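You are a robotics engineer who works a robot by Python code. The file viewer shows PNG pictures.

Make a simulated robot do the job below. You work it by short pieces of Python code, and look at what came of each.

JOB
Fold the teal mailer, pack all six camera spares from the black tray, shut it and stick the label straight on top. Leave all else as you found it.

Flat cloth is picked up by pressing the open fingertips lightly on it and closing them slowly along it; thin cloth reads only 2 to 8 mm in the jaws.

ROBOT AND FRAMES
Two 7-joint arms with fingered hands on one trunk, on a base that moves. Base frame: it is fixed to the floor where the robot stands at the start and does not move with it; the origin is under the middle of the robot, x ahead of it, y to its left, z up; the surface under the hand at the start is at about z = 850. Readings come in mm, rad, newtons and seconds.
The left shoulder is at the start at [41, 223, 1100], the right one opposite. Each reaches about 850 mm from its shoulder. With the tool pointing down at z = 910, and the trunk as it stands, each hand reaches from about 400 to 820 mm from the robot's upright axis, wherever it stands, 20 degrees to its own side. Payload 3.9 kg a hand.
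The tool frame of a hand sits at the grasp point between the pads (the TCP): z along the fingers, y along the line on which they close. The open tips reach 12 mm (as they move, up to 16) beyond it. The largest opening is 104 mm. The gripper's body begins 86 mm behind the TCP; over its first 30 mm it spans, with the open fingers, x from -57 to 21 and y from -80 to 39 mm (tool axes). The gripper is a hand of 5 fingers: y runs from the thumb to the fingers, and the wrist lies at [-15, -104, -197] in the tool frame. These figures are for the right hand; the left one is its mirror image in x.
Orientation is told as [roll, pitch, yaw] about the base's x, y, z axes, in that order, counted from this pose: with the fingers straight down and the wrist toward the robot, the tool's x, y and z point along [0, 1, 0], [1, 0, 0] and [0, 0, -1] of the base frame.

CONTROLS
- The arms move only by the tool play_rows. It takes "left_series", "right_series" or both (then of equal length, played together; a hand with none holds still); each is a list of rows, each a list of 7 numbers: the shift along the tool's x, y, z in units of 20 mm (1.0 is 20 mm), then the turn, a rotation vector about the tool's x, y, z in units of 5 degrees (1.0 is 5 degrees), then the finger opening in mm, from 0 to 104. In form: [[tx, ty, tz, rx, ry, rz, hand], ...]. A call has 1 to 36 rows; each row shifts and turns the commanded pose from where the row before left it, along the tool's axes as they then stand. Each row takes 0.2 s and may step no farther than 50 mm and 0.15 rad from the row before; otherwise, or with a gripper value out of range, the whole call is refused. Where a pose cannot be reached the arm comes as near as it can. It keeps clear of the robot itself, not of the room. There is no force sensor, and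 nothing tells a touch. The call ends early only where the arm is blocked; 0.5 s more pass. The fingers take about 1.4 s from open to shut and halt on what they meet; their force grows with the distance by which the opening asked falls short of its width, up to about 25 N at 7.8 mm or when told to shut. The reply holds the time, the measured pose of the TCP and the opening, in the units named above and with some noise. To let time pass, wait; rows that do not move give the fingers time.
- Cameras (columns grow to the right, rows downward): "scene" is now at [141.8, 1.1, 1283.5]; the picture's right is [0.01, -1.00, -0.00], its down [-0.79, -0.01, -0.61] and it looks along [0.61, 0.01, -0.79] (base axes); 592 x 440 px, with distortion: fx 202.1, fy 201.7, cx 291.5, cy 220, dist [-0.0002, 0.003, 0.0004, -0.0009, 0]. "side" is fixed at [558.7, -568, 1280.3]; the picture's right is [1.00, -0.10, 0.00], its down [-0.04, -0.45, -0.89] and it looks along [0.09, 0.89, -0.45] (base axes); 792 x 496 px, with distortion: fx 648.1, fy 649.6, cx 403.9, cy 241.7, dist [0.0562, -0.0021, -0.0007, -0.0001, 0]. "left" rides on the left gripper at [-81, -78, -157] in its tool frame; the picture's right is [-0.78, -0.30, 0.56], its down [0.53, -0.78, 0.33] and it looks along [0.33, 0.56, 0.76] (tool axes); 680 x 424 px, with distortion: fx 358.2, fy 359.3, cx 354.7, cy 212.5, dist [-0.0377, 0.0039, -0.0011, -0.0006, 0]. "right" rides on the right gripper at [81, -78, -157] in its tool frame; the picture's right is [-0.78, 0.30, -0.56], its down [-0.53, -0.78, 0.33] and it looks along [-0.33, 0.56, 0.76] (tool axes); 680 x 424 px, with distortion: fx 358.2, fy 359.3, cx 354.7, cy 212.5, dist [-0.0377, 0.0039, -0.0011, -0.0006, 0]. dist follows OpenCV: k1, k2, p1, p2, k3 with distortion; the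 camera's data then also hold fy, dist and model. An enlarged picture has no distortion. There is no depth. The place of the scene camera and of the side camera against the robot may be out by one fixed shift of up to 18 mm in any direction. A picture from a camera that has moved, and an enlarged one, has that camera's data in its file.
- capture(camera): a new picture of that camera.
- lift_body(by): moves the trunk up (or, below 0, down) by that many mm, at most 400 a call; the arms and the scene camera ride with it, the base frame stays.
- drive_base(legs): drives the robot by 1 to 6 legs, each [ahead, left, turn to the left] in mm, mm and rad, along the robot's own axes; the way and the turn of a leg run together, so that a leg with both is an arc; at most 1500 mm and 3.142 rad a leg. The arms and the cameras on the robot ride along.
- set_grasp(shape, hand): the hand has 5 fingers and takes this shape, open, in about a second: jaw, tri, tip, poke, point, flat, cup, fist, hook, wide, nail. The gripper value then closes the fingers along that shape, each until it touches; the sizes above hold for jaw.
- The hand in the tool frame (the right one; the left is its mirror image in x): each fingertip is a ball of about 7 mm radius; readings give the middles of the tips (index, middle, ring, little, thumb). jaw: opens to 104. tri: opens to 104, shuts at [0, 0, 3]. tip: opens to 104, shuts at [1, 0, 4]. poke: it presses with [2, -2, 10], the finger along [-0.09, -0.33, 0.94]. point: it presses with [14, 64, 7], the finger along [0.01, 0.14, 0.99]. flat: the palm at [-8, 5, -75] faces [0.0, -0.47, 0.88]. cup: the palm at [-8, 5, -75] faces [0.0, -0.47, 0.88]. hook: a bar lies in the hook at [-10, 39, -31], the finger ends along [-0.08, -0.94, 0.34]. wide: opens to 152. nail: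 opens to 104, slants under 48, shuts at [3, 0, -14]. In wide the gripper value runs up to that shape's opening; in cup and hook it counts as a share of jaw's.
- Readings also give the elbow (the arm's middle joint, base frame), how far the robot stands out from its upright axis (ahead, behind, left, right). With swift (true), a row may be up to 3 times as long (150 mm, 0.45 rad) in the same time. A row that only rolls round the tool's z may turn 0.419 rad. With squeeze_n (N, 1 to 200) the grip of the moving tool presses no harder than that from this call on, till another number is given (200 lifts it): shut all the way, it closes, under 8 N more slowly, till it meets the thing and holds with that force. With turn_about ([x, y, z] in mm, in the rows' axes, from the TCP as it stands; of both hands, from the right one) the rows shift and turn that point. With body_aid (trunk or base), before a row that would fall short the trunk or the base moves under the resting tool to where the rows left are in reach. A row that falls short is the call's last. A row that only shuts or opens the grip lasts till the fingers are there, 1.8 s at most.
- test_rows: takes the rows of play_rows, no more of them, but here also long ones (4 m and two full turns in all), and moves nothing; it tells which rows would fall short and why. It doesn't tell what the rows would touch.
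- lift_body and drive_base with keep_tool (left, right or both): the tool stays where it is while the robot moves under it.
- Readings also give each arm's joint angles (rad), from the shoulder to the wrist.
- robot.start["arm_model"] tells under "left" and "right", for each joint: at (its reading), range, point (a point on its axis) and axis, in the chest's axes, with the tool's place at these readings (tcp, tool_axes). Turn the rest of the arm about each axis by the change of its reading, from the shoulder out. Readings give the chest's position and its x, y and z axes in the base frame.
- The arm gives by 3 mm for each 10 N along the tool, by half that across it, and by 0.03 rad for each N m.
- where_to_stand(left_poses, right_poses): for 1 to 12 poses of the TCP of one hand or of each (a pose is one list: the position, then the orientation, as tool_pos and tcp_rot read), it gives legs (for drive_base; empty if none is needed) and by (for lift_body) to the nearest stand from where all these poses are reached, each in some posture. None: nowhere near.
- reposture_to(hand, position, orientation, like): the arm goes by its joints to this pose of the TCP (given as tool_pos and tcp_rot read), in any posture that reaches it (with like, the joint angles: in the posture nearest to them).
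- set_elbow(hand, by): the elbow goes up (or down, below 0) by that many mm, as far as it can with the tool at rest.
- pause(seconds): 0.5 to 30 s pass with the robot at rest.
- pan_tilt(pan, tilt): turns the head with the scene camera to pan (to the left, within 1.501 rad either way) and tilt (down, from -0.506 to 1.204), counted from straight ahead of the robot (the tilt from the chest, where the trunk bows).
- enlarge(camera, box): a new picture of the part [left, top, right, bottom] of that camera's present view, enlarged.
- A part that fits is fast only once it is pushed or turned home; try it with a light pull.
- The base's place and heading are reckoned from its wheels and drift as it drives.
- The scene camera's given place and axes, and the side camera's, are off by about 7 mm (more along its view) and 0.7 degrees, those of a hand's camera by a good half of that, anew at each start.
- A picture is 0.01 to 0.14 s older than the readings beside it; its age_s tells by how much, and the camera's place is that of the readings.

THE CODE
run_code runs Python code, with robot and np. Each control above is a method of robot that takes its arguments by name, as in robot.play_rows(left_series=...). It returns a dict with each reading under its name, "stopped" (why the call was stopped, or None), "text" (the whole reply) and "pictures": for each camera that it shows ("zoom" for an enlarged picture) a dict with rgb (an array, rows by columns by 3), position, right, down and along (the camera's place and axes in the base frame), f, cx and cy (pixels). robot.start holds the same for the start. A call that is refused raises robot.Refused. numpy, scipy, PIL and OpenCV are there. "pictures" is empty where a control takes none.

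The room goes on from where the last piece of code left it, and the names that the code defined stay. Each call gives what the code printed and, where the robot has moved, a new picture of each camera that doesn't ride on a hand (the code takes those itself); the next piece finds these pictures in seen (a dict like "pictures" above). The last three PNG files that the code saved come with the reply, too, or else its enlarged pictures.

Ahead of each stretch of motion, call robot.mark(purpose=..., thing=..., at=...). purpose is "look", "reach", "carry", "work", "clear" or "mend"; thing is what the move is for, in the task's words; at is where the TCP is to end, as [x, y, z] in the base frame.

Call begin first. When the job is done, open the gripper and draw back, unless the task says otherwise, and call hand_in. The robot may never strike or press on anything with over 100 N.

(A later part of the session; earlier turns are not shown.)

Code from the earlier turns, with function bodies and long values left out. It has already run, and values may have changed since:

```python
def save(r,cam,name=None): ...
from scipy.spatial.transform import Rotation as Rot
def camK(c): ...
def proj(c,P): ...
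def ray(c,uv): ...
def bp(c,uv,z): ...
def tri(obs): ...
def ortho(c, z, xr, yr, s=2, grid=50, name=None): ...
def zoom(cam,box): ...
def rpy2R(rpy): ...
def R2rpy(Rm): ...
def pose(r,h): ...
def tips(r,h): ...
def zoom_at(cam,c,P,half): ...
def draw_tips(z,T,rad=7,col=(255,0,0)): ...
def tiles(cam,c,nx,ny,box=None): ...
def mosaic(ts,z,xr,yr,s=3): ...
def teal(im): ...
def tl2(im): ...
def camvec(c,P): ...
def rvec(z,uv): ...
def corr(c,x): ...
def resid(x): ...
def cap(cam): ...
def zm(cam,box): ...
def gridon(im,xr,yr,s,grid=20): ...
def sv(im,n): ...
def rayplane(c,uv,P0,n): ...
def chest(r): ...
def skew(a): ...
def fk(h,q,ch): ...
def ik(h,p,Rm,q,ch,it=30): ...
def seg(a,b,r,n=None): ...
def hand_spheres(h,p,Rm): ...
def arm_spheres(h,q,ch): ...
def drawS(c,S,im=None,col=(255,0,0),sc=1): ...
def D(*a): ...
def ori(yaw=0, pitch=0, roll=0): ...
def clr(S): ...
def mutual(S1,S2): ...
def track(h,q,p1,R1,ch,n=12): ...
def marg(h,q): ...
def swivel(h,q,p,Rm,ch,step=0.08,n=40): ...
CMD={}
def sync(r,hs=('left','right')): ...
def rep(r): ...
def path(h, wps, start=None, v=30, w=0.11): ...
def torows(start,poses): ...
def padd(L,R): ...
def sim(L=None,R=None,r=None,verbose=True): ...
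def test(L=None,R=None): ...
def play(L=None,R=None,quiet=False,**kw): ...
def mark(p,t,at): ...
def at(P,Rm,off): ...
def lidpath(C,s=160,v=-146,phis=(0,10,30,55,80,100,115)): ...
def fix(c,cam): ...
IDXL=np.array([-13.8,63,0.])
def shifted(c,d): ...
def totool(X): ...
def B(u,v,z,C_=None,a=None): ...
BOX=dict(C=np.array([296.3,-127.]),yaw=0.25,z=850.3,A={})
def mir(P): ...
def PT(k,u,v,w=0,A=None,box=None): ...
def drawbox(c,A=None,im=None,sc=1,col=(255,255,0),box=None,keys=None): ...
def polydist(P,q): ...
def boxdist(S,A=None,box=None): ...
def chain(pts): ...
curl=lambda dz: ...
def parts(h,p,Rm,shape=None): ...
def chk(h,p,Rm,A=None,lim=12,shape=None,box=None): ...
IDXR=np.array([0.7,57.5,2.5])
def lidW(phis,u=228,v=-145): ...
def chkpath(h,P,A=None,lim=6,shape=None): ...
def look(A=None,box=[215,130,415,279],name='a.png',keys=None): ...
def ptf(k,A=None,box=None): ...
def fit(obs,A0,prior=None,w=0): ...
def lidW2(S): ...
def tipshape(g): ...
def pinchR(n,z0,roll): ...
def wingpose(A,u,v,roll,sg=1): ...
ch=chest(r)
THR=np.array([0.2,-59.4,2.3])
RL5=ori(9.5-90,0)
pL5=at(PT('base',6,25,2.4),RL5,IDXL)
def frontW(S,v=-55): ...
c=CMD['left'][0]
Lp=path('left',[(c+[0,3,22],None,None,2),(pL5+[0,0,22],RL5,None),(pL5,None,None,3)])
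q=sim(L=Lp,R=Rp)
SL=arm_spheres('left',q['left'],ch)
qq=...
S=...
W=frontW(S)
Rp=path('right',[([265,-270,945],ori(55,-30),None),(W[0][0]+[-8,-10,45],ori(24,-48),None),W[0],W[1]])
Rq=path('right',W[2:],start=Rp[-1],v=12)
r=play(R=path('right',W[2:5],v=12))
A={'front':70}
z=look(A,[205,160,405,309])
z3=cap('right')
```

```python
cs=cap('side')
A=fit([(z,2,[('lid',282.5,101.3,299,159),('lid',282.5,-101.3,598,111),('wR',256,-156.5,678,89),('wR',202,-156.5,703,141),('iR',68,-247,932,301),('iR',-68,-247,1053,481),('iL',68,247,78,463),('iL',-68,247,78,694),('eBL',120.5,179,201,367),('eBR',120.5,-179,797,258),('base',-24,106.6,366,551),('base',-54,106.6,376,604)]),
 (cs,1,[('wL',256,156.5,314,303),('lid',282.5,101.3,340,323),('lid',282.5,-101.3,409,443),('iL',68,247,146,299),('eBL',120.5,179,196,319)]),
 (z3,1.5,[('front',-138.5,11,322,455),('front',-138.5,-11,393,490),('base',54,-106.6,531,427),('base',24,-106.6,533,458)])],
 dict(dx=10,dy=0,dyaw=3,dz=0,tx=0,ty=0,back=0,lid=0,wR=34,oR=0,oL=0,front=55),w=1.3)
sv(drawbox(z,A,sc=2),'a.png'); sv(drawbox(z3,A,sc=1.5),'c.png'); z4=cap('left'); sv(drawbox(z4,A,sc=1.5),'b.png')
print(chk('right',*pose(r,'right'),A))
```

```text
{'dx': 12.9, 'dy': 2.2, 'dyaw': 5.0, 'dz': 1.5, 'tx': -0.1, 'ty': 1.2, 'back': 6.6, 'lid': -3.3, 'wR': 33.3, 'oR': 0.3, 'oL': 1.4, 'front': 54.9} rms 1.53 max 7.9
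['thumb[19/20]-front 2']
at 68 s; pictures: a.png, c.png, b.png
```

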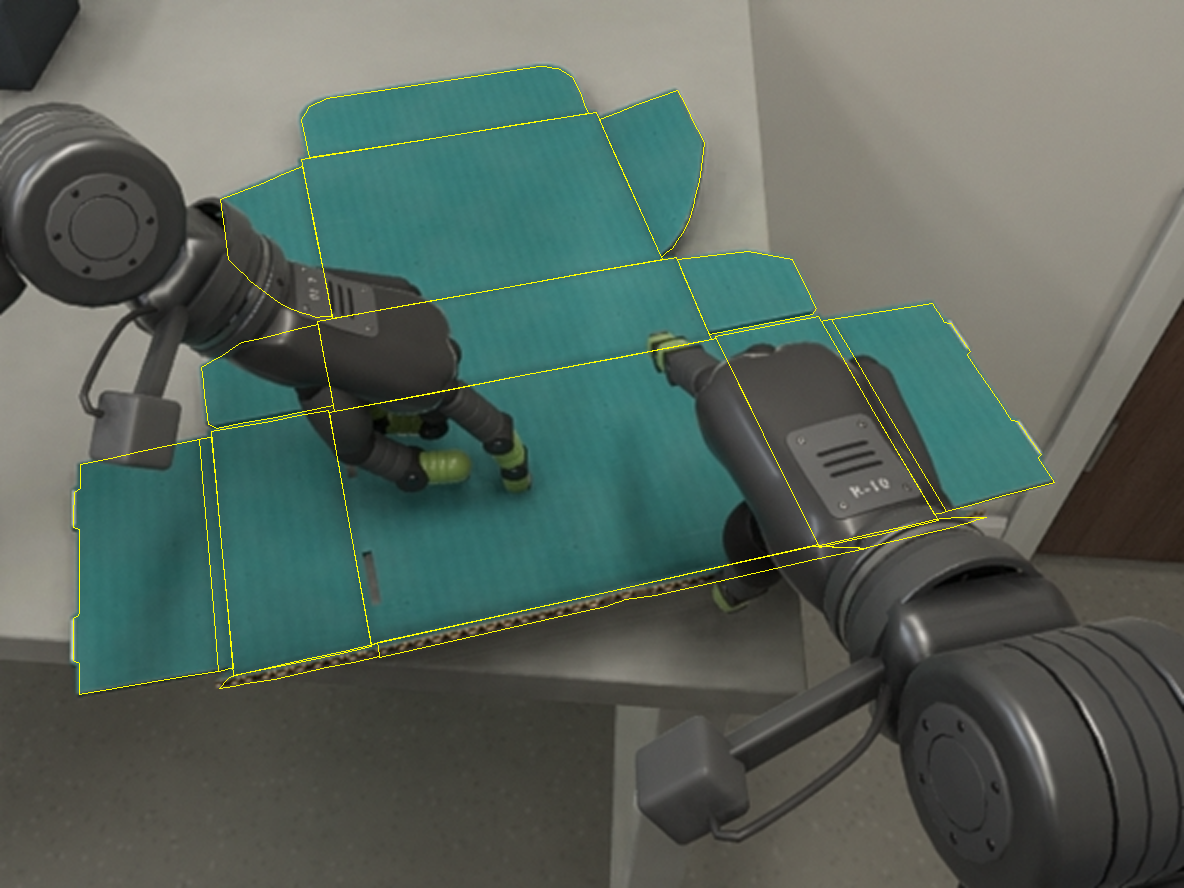

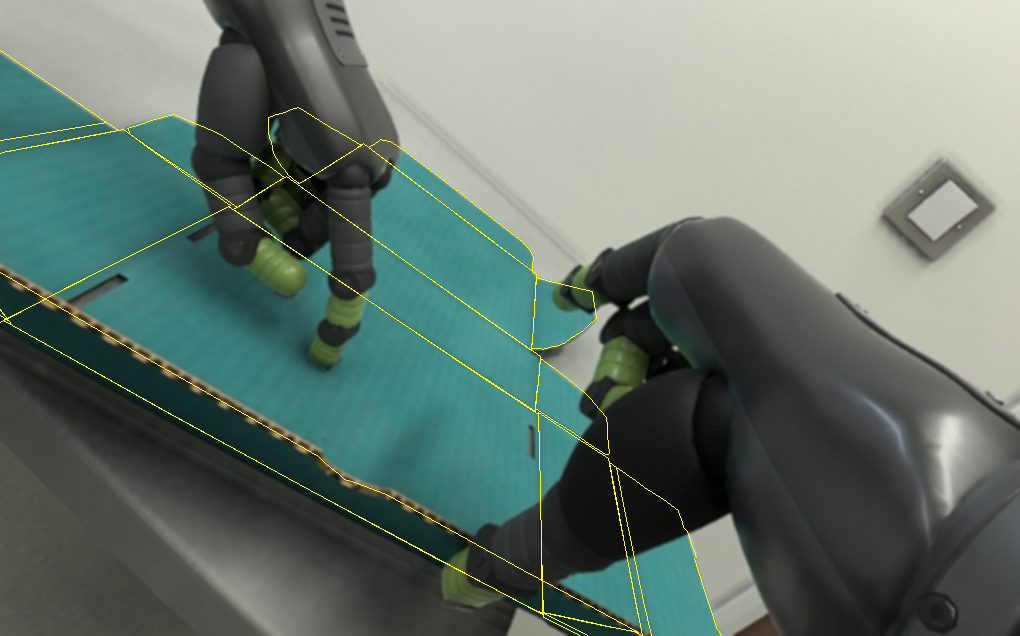

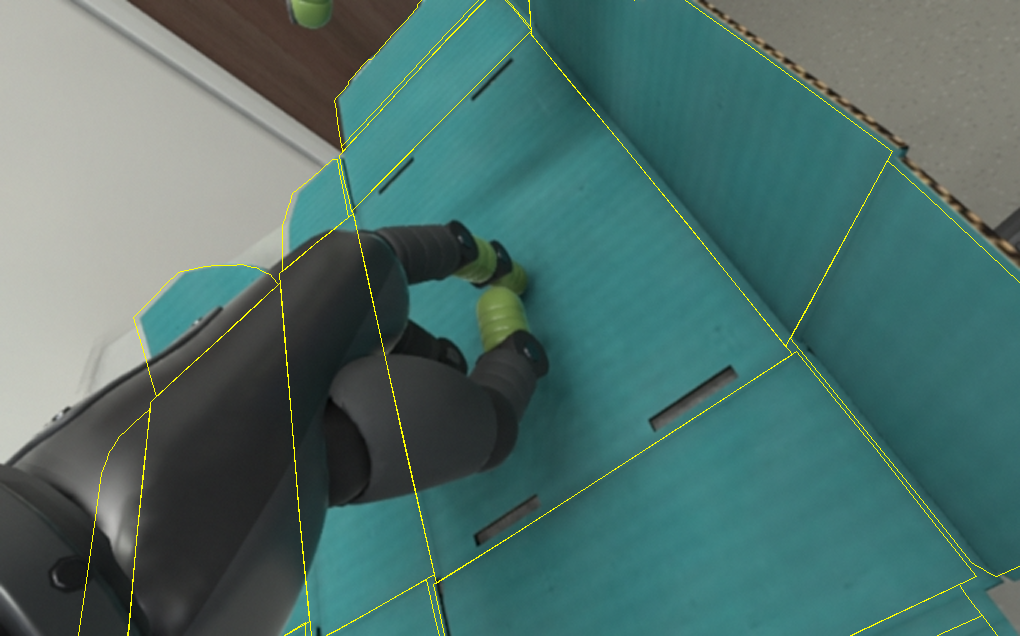

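```python
from scipy.ndimage import map_coordinates
def tealness(im):
    f=im.astype(np.float32); return np.clip(((f[...,1]+f[...,2])/2-f[...,0])/(f.sum(2)/3+15)/0.45,0,1)
def slots(cs,rng=(20,20,8),apply=True,z=None):
    T=[tealness(c['rgb']) for c in cs]; z=z or BOX['z']+1.3
    I=[];O=[]
    for su in (-1,1):
        for s_ in (-1,1):
            us=np.linspace(26,52,6)*su
            I.append([(u,106.65*s_) for u in us]+[(25.5*su,106.65*s_),(52.5*su,106.65*s_)]); 
            O.append([[(u,102.3*s_) for u in us]+[(21.5*su,106.65*s_),(56.5*su,106.65*s_)],[(u,111*s_) for u in us]+[(21.5*su,106.65*s_),(56.5*su,106.65*s_)]])
    I=np.array(I).reshape(-1,2); O=np.array(O).transpose(1,0,2,3).reshape(2,-1,2); P=np.vstack([I,O[0],O[1]]); n=len(I)
    def sc(X):
        a=np.radians(X[:,2])[:,None]; x=X[:,:1]+P[:,0]*np.cos(a)-P[:,1]*np.sin(a); y=X[:,1:2]+P[:,0]*np.sin(a)+P[:,1]*np.cos(a); s=0
        for c,t in zip(cs,T):
            u=proj(c,np.c_[x.ravel(),y.ravel(),np.full(x.size,z)]); v=map_coordinates(t,[u[:,1],u[:,0]],order=1,cval=0,mode='constant').reshape(len(X),3,n)
            H,W=t.shape; ok=((u[:,0]>0)&(u[:,0]<W-1)&(u[:,1]>0)&(u[:,1]<H-1)).reshape(len(X),3,n).all(1)
            s=s+(np.clip(np.minimum(v[:,1],v[:,2])-v[:,0],0,1)*ok).sum(1)
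        return s
    x=np.r_[BOX['C'],BOX['yaw']]
    for rg,stp in ((rng,(2,2,1)),((2,2,1),(0.4,0.4,0.2))):
        G=np.array(np.meshgrid(*[np.arange(-a,a+1e-6,b) for a,b in zip(rg,stp)])).reshape(3,-1).T+x; s=sc(G); m=s>s.max()*0.96; x=G[s.argmax()] if stp[0]==2 else G[m].mean(0)
    print('base pose',x.round(1),'score',s.max().round(1))
    if apply: BOX['C']=x[:2].copy(); BOX['yaw']=float(x[2])
    return x
slots([z4,z],z=853.3)
BOX['A'].update(back=5,lid=-2)
def frontW(S):
    W=[]
    for ph,u,v,pt,g in S:
        P=PT('front',u,v,-9.3,{'front':ph}); Rm=ori(16,pt); W.append((at(P,Rm,np.array([0.3,-7.4-g/2,2.5])),Rm,g))
    return W
S=[(65,-128,-38,-31,104),(85,-128,-22,-25,100),(110,-128,-22,-18,96),(135,-128,-22,-10,90)]
W=frontW(S); qq=np.array(r['right_joint angles']); SL=arm_spheres('left',np.array(r['left_joint angles']),ch); pl,Rl=pose(r,'left')
PL=np.vstack(list(parts('left',pl,Rl).values()))
for s,(p,Rm,g) in zip(S,W):
    qq,e,_=track('right',qq,p,Rm,ch); A={'front':s[0]}
    print(s[0],qq.round(2),round(e),chk('right',p,Rm,A),'| L',chk('left',pl,Rl,A),mutual(np.vstack([arm_spheres('right',qq,ch)]+list(parts('right',p,Rm).values())),np.vstack([SL,PL])))
```

```text
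base pose [ 296.1 -122.5   14.9] score 22.3
65 [-0.03 -0.14 -0.28  2.38 -0.06 -1.16 -0.13] 0 ['thumb[18/20]-front -0'] | L ['index[19/19]-base 0', 'index-table 4'] 74
85 [ 0.09 -0.22 -0.31  2.3  -0.14 -1.33 -0.12] 0 ['thumb[20/20]-front 2'] | L ['index[19/19]-base 0', 'index-table 4'] 59
110 [ 0.23 -0.27 -0.28  2.17 -0.15 -1.46 -0.12] 0 ['thumb[20/20]-front 3'] | L ['index[19/19]-base 0', 'index-table 4'] 61
135 [ 0.35 -0.29 -0.24  2.01 -0.17 -1.55 -0.11] 0 ['thumb[20/20]-front 4'] | L ['index[19/19]-base 0', 'index-table 4'] 56
at 68 s; pictures: none, as the robot has not moved
```

```python
mark('work','front wall of the teal mailer',W[-1][0])
Lp=path('left',[(CMD['left'][0]+[0,0,-3.5],None,None,2)])
Rp=[CMD['right']]*2+path('right',W[:3],v=12)
r=play(L=Lp,R=Rp); print(r['left_fingertips'][0],tips(r,'left')[0],r['right_fingertips'][4],tips(r,'right')[4])
z4=cap('left'); z=zm('scene',[205,160,405,309]); slots([z4,z])
A={'front':105}; sv(drawbox(z,A,sc=2),'a.png'); sv(drawbox(z4,A,sc=1.5),'b.png')
```

```text
t 70.0 stopped None
  left [292.9 -33.9 856.3] err [1.  0.8 6.6] [-1.7 -0.4  0.4] g 0.0 q [1.18, 0.67, -1.35, 1.65, 1.57, -0.95, -0.57] clr (136, 477, 66)
  right [ 291.  -145.1  926.2] err [0.7 1.  1.5] [-0.1 -0.   0.2] g 93.5 q [0.29, -0.09, -0.37, 2.18, -0.08, -1.49, 0.07] clr (435, 511, 135)
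[-13.9, 62.5, -0.4] [289.945 -97.818 858.623] [-0.3, -57.6, 2.5] [ 239.221 -160.473  906.032]
base pose [ 296.4 -122.2   14.2] score 16.6
at 70 s; pictures: scene, side, a.png, b.png
```

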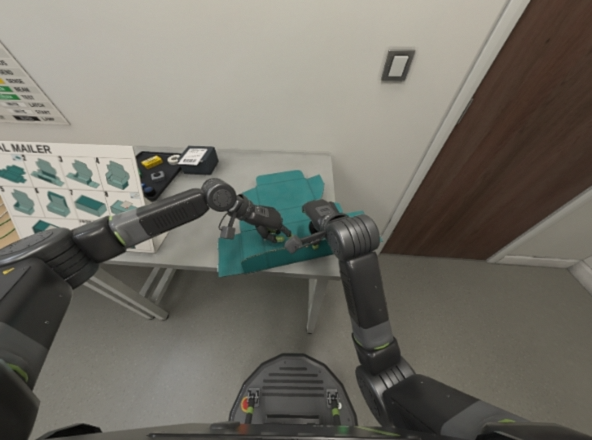

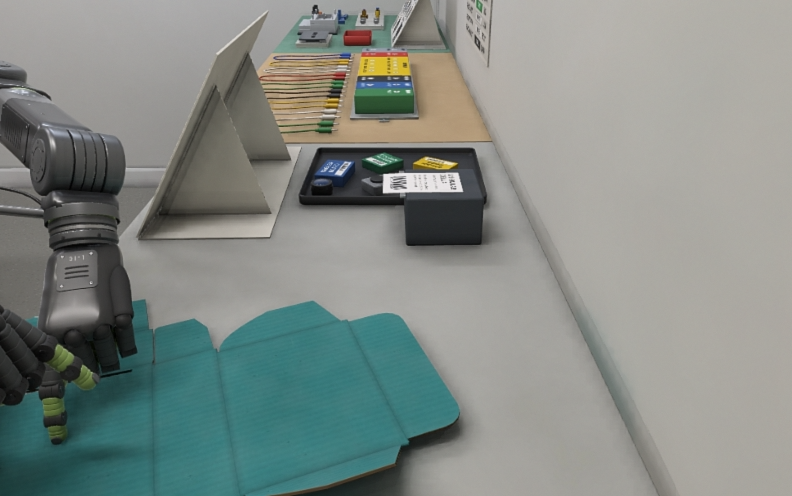

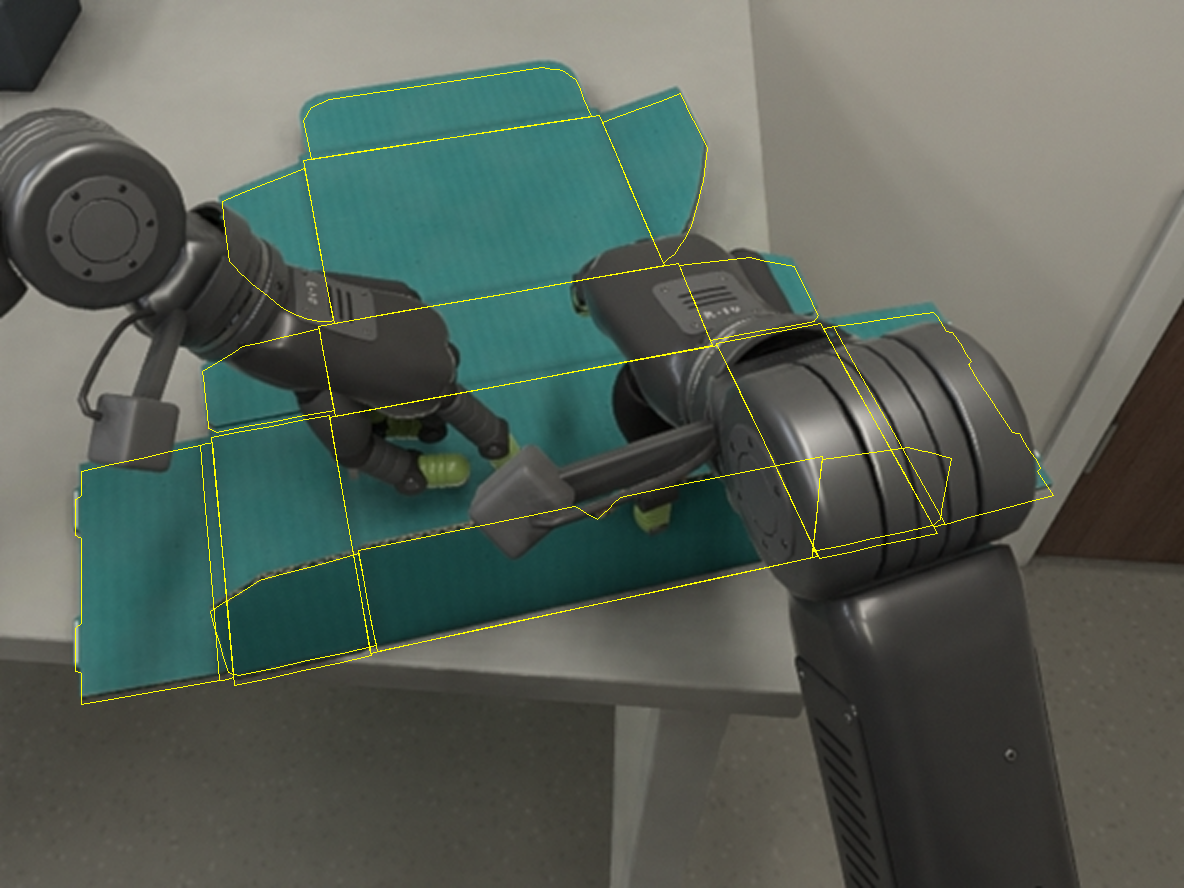

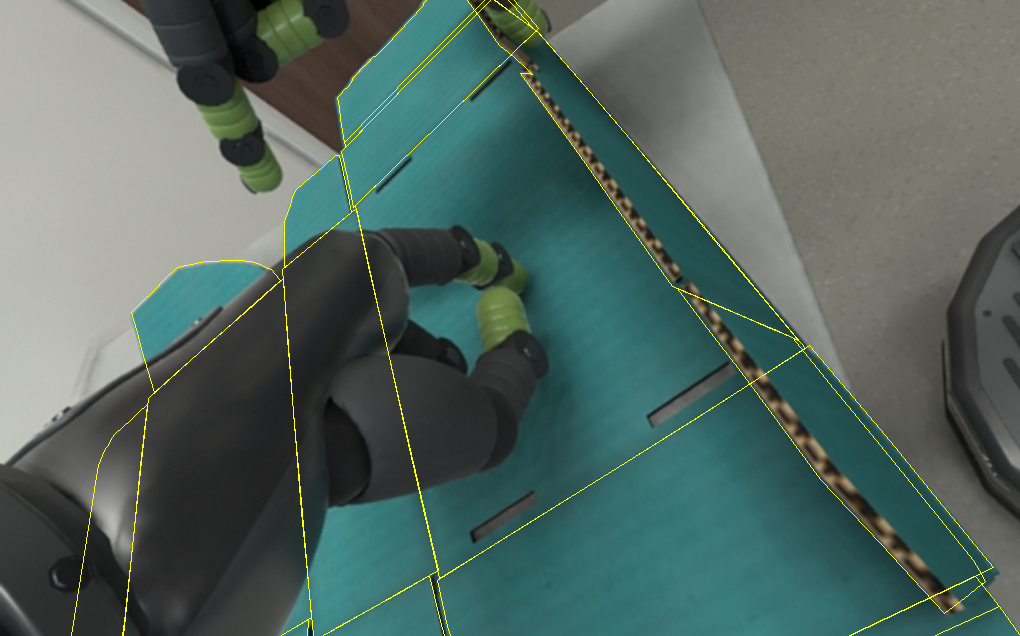

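```python
W=frontW([(135,-128,-22,-10,90)])
r=play(R=path('right',W,v=12))
z4=cap('left'); slots([z4]); sv(drawbox(z4,{'front':130},sc=1.5),'a.png'); za=z4
W=frontW([(110,-130,-24,-16,96),(85,-133,-28,-20,104),(62,-140,-35,-20,104)])
mark('clear','front wall of the teal mailer',W[-1][0])
r=play(R=path('right',W,v=16))
z4=cap('left'); slots([z4]); sv(drawbox(z4,{'front':90},sc=1.5),'b.png')
```

```text
t 71.3 stopped None
  left [292.5 -34.3 854.6] err [0.6 0.4 4.9] [-1.7 -0.4  0.3] g 96.2 q [1.18, 0.67, -1.35, 1.65, 1.57, -0.95, -0.57] clr (136, 477, 65)
  right [ 309.9 -139.4  908.1] err [-0.9  0.5  0.6] [-0.1  0.3  0.1] g 89.9 q [0.43, -0.05, -0.41, 2.02, -0.0, -1.59, 0.16] clr (409, 481, 120)
base pose [ 299.  -122.2   15.3] score 11.1
t 73.9 stopped None
  left [291.2 -36.2 854.6] err [-0.7 -1.5  4.9] [-1.7 -0.4  0.4] g 0.0 q [1.18, 0.66, -1.35, 1.65, 1.57, -0.95, -0.56] clr (137, 478, 65)
  right [ 253.2 -172.2  928.3] err [ 1.  -1.3  0.5] [-0.  -0.1 -0. ] g 101.3 q [0.31, 0.26, -0.54, 2.35, 0.03, -1.49, 0.41] clr (472, 551, 137)
base pose [ 295.6 -123.9   14.3] score 17.0
at 74 s; pictures: scene, side, a.png, b.png
```

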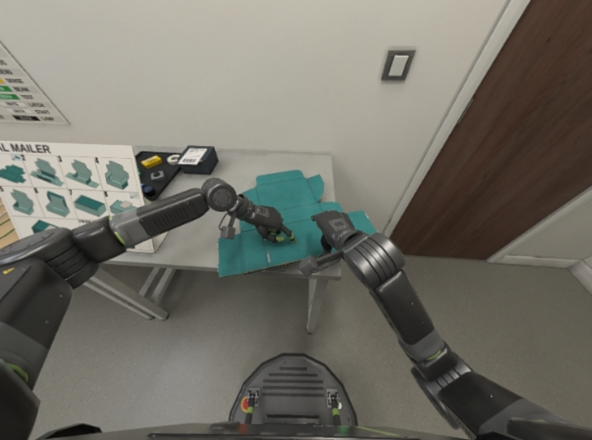

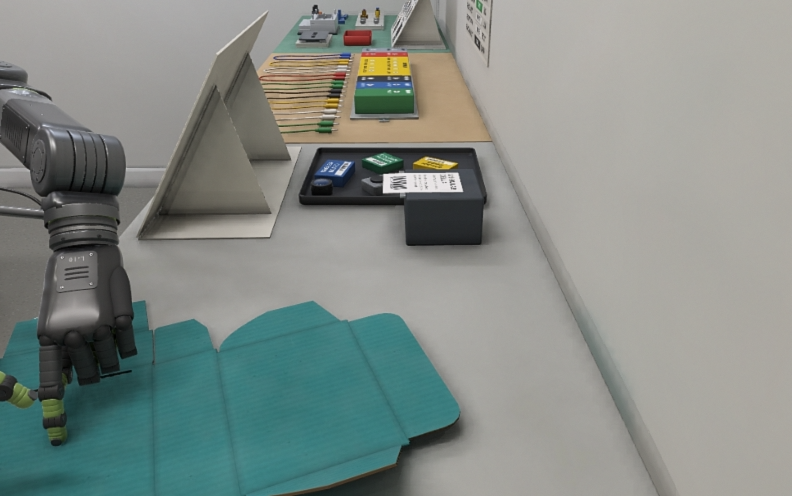

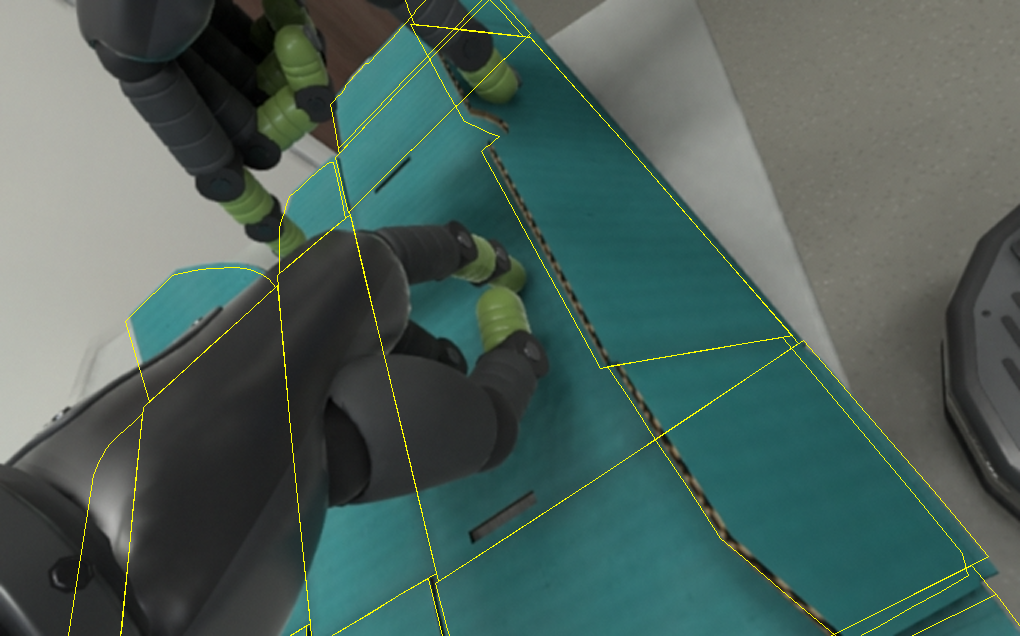

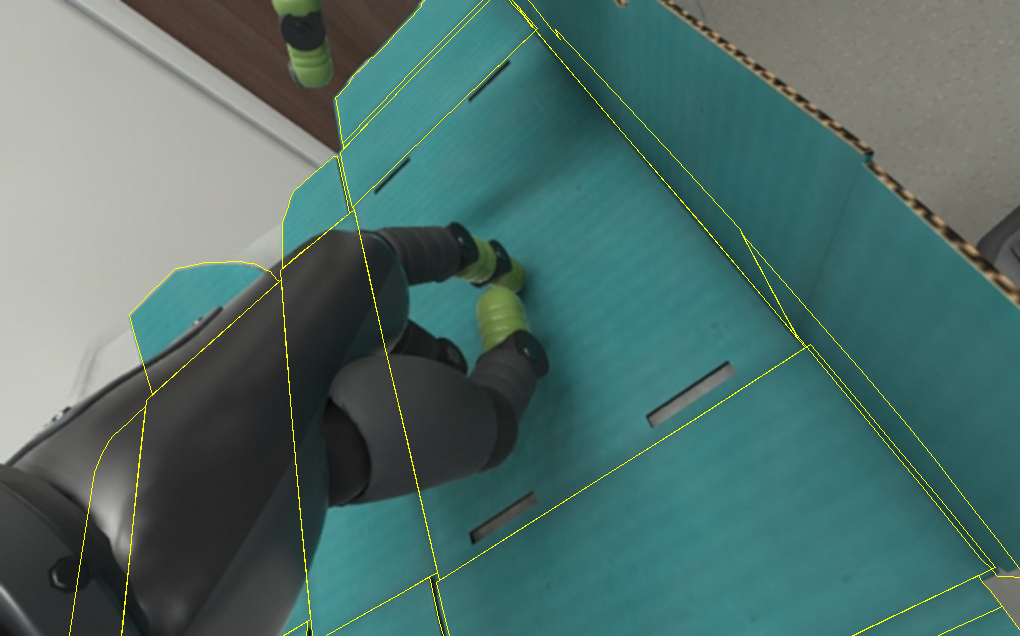

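```python
A=fit([(z4,1.5,[('front',-138.5,110.3,871,155),('front',-138.5,11,660,2)])],dict(front=60))
z3=cap('right'); sv(drawbox(z3,A,sc=1.5),'c.png')
z=zm('right',[240,290,440,415]); sv(z['rgb'],'a.png')
print(chk('right',*pose(r,'right'),A),r['right_fingertips'])
```

```text
{'front': 63.9} rms 4.94 max 7.4
['thumb[20/20]-front -2'] [[0.5, 58.3, 2.0], [-9.4, -3.7, -46.8], [-24.7, -6.5, -56.1], [-36.3, -7.7, -61.9], [0.4, -59.0, 2.0]]
at 74 s; pictures: c.png, a.png
```

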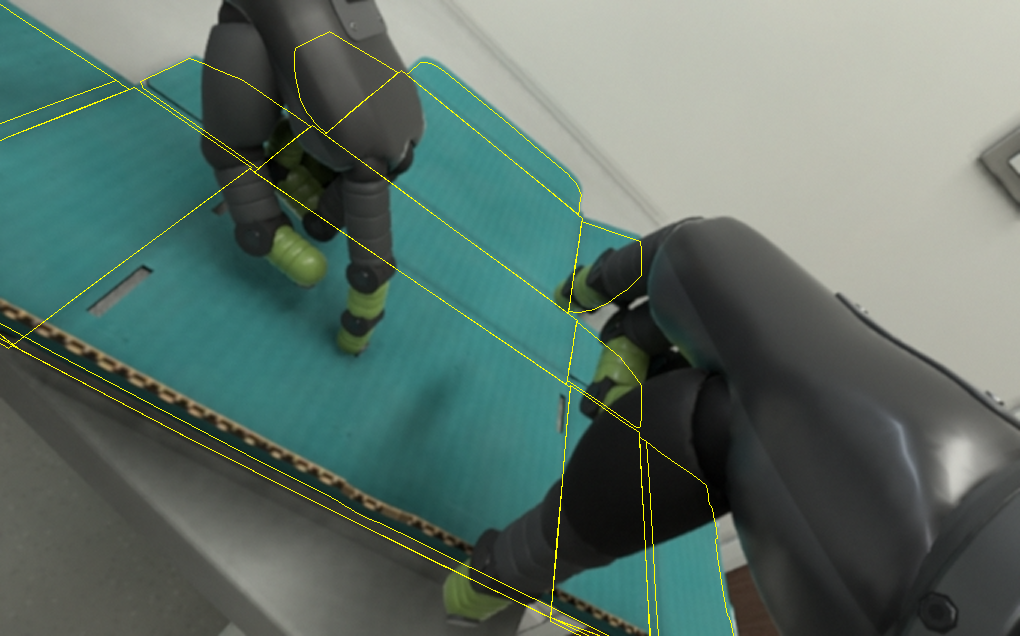

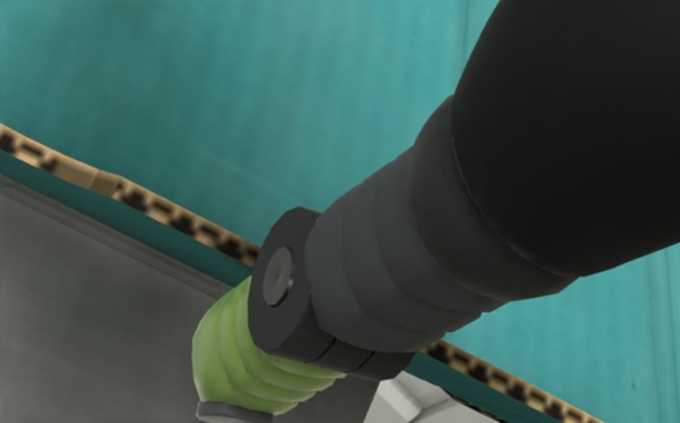

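```python
z=zm('scene',[205,200,365,319])
A=fit([(z4,1.5,[('front',-138.5,110.3,871,155)]),(z3,1.5,[('front',-138.5,11,333,481),('front',-138.5,-11,410,520)])],dict(front=65))
sv(drawbox(z,A,sc=2),'a.png'); sv(drawbox(z4,A,sc=1.5),'b.png');sv(drawbox(z3,A,sc=1.5),'c.png')
print(chk('right',*pose(r,'right'),A))
```

```text
{'front': 66.8} rms 1.34 max 2.2
['thumb[20/20]-front 1']
at 74 s; pictures: a.png, b.png, c.png
```

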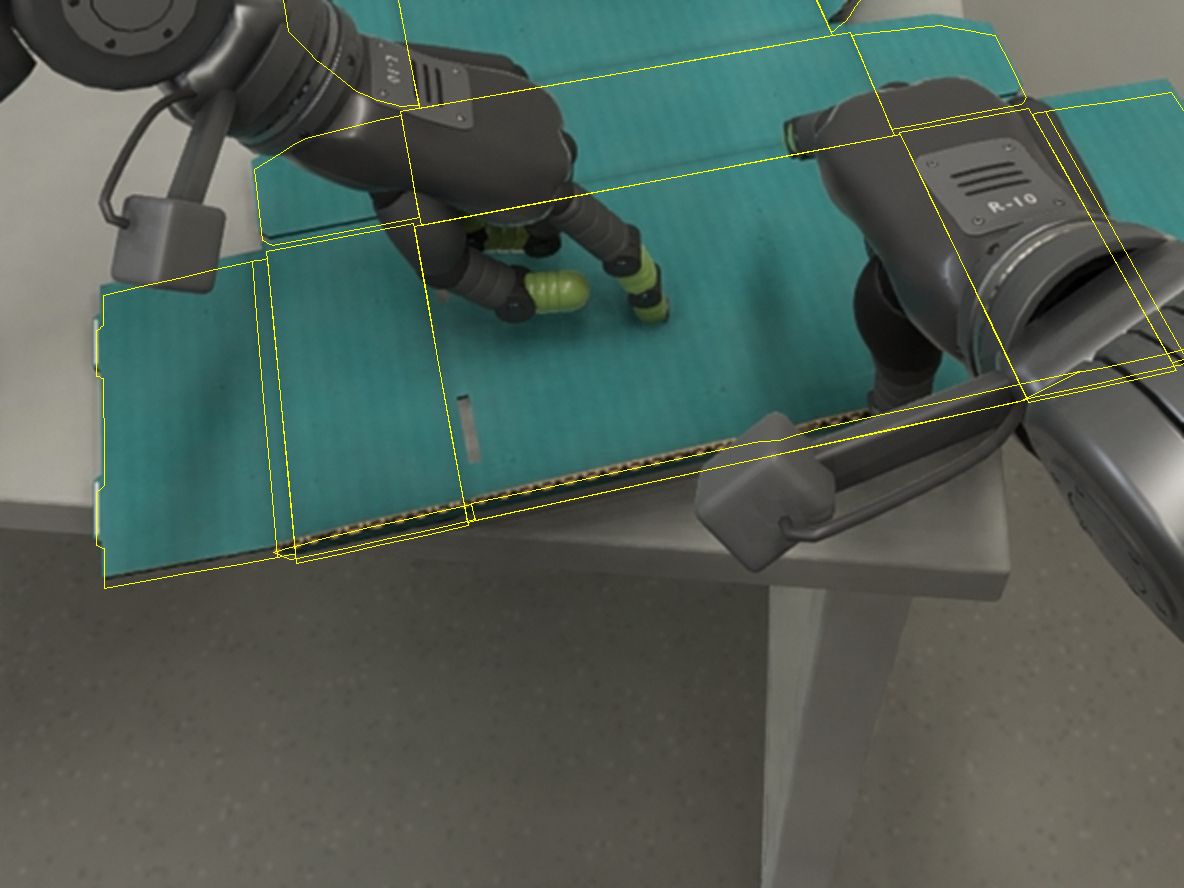

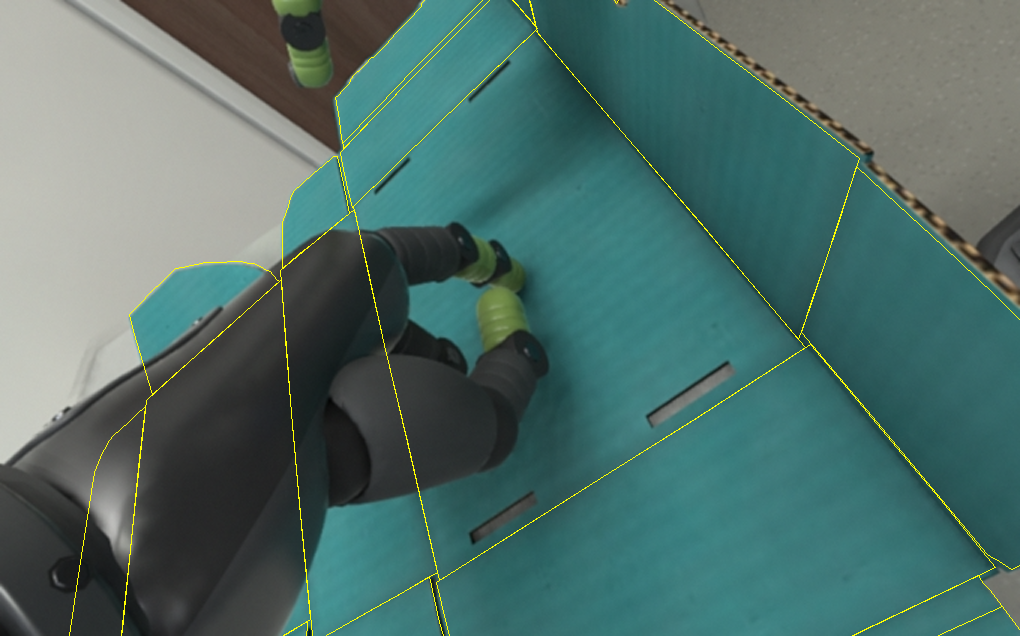

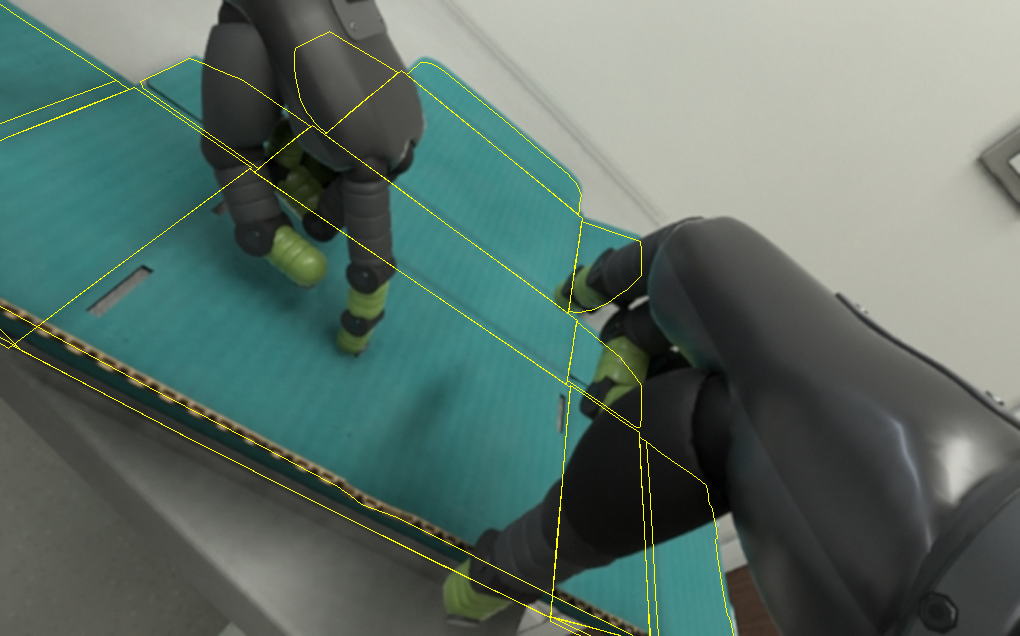

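```python
BOX['C']=np.array([297.5,-123.3]); BOX['yaw']=14.4; BOX['A'].update(front=66)
piv=tips(r,'left')[0].copy()
def rotabout(P,piv,deg): return piv+Rot.from_euler('z',np.radians(deg)).apply(np.array(P,float)-piv)
P0=PT('base',84,-226,0); P1=PT('base',76.3,-226,0)
Ra=ori(14,12)
c=CMD['right'][0]
Rp=path('right',[(c+[-8,-8,35],None,None,2),(at(P0+[-25,15,75],Ra,IDXR),ori(14,5),None),(at(P0,Ra,IDXR),Ra,None,4)])
chkpath('right',Rp)
W=[(at(P1,Ra,IDXR),Ra,104,1)]
for d in (-10,-20,-30):
    Rm=ori(14+d,12); W.append((at(rotabout(P1,piv,d),Rm,IDXR),Rm,104,3))
Rq=path('right',W,start=Rp[-1]); sim(R=Rp+Rq); test(R=Rp+Rq)
mark('reach','right side flap of the teal mailer',Rp[-1][0])
r=play(L=path('left',[(CMD['left'][0]+[0,0,3.5],None,None,3)]),R=Rp); print(tips(r,'right')[0],tips(r,'left')[0])
z4=cap('left'); z=zm('scene',[205,160,405,309]); slots([z4,z],apply=False)
sv(drawbox(z,None,sc=2),'a.png'); sv(drawbox(z4,None,sc=1.5),'b.png')
```

```text
sim rows 23 card,wall,table,jointmargin,err {'left': [137.0, 478.0, 65.0, 0.87, 0.0], 'right': [474.0, 370.0, 155.0, 0.06, 0.0]} mutual 128
every row is in reach
right fingertips at the last pose, as now bent (base frame): [[299.0, -364.0, 851.0], [248.0, -359.0, 912.0], [243.0, -374.0, 921.0], [240.0, -384.0, 927.0], [189.0, -332.0, 875.0]]
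t 77.6 stopped None
  left [293.8 -36.1 857. ] err [ 1.9 -1.4  3.8] [-1.2 -0.2  0.3] g 96.0 q [1.18, 0.66, -1.35, 1.65, 1.57, -0.96, -0.56] clr (137, 476, 68)
  right [ 383.1 -336.4  864.8] err [ 1.9 -0.9 -0.4] [0.  0.2 0. ] g 101.3 q [0.74, 0.37, -0.3, 1.51, 0.52, -1.64, 0.04] clr (553, 369, 175)
[ 437.849 -322.194  850.521] [291.344 -99.742 858.37 ]
base pose [ 298.  -122.2   15.3] score 22.1
at 78 s; pictures: scene, side, a.png, b.png
```

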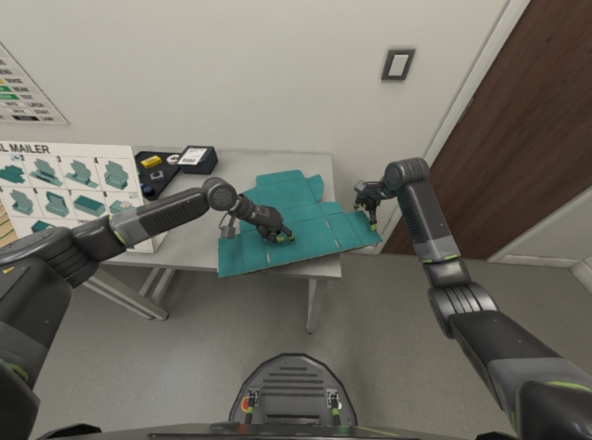

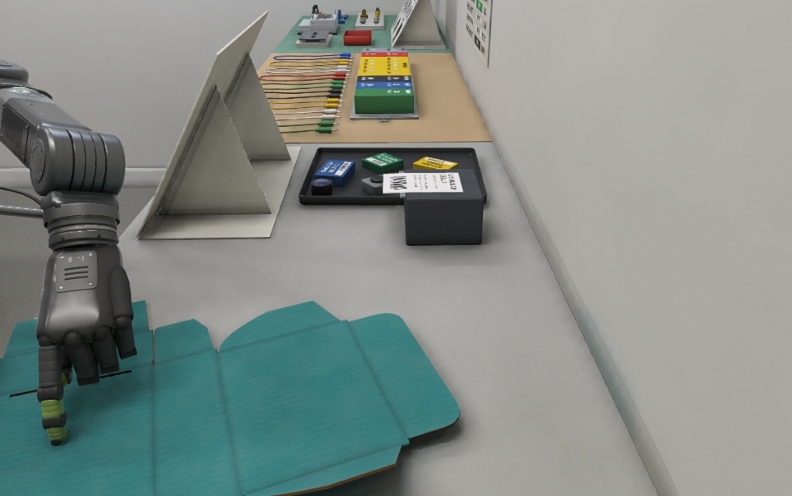

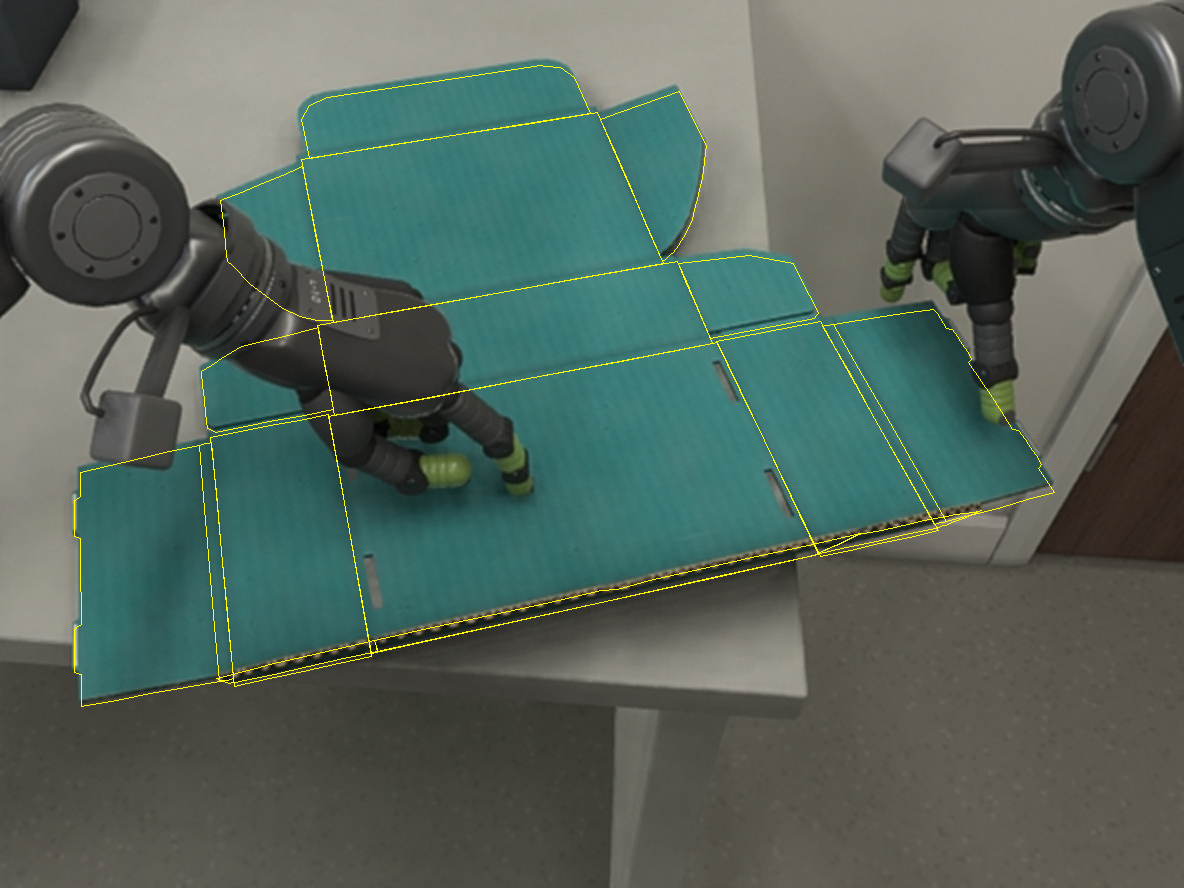

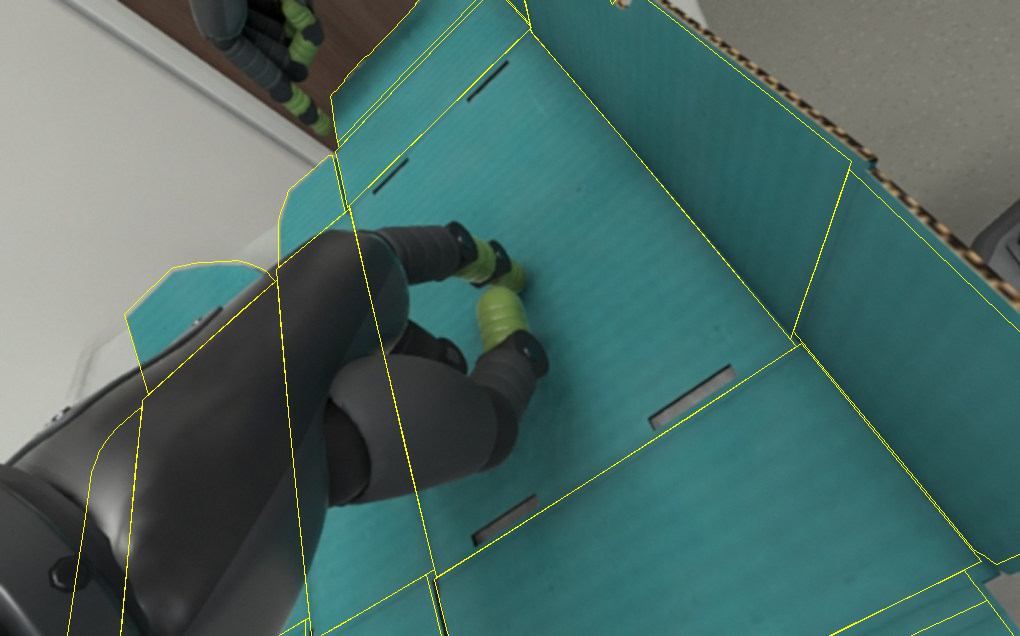

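```python
mark('carry','teal mailer, lid over the table edge',Rq[-1][0])
r=play(L=path('left',[(CMD['left'][0]+[0,0,1.0],None,None,2)]),R=Rq)
BOX['C']=rotabout([298,-123,0],piv*[1,1,0],-30)[:2]; BOX['yaw']=-15
z4=cap('left'); z=zm('scene',[215,150,415,299]); slots([z4,z]); slots([z],apply=False)
sv(drawbox(z,None,sc=2),'a.png'); z3=cap('right'); sv(drawbox(z3,None,sc=1.5),'b.png')
```

```text
t 80.0 stopped None
  left [291.6 -37.6 857.1] err [-0.3 -2.9  2.9] [-1.3 -0.   0.1] g 0.4 q [1.18, 0.66, -1.35, 1.65, 1.57, -0.96, -0.56] clr (139, 478, 68)
  right [ 244.2 -349.   865. ] err [-0.1 -1.2 -0.2] [ 0.2 -0.   0.1] g 101.8 q [0.37, 0.4, -0.19, 2.12, 0.28, -1.95, 0.59] clr (556, 517, 175)
base pose [ 280.5 -122.3  -13.3] score 31.2
base pose [ 282.4 -122.8  -13.6] score 21.9
at 80 s; pictures: scene, side, a.png, b.png
```

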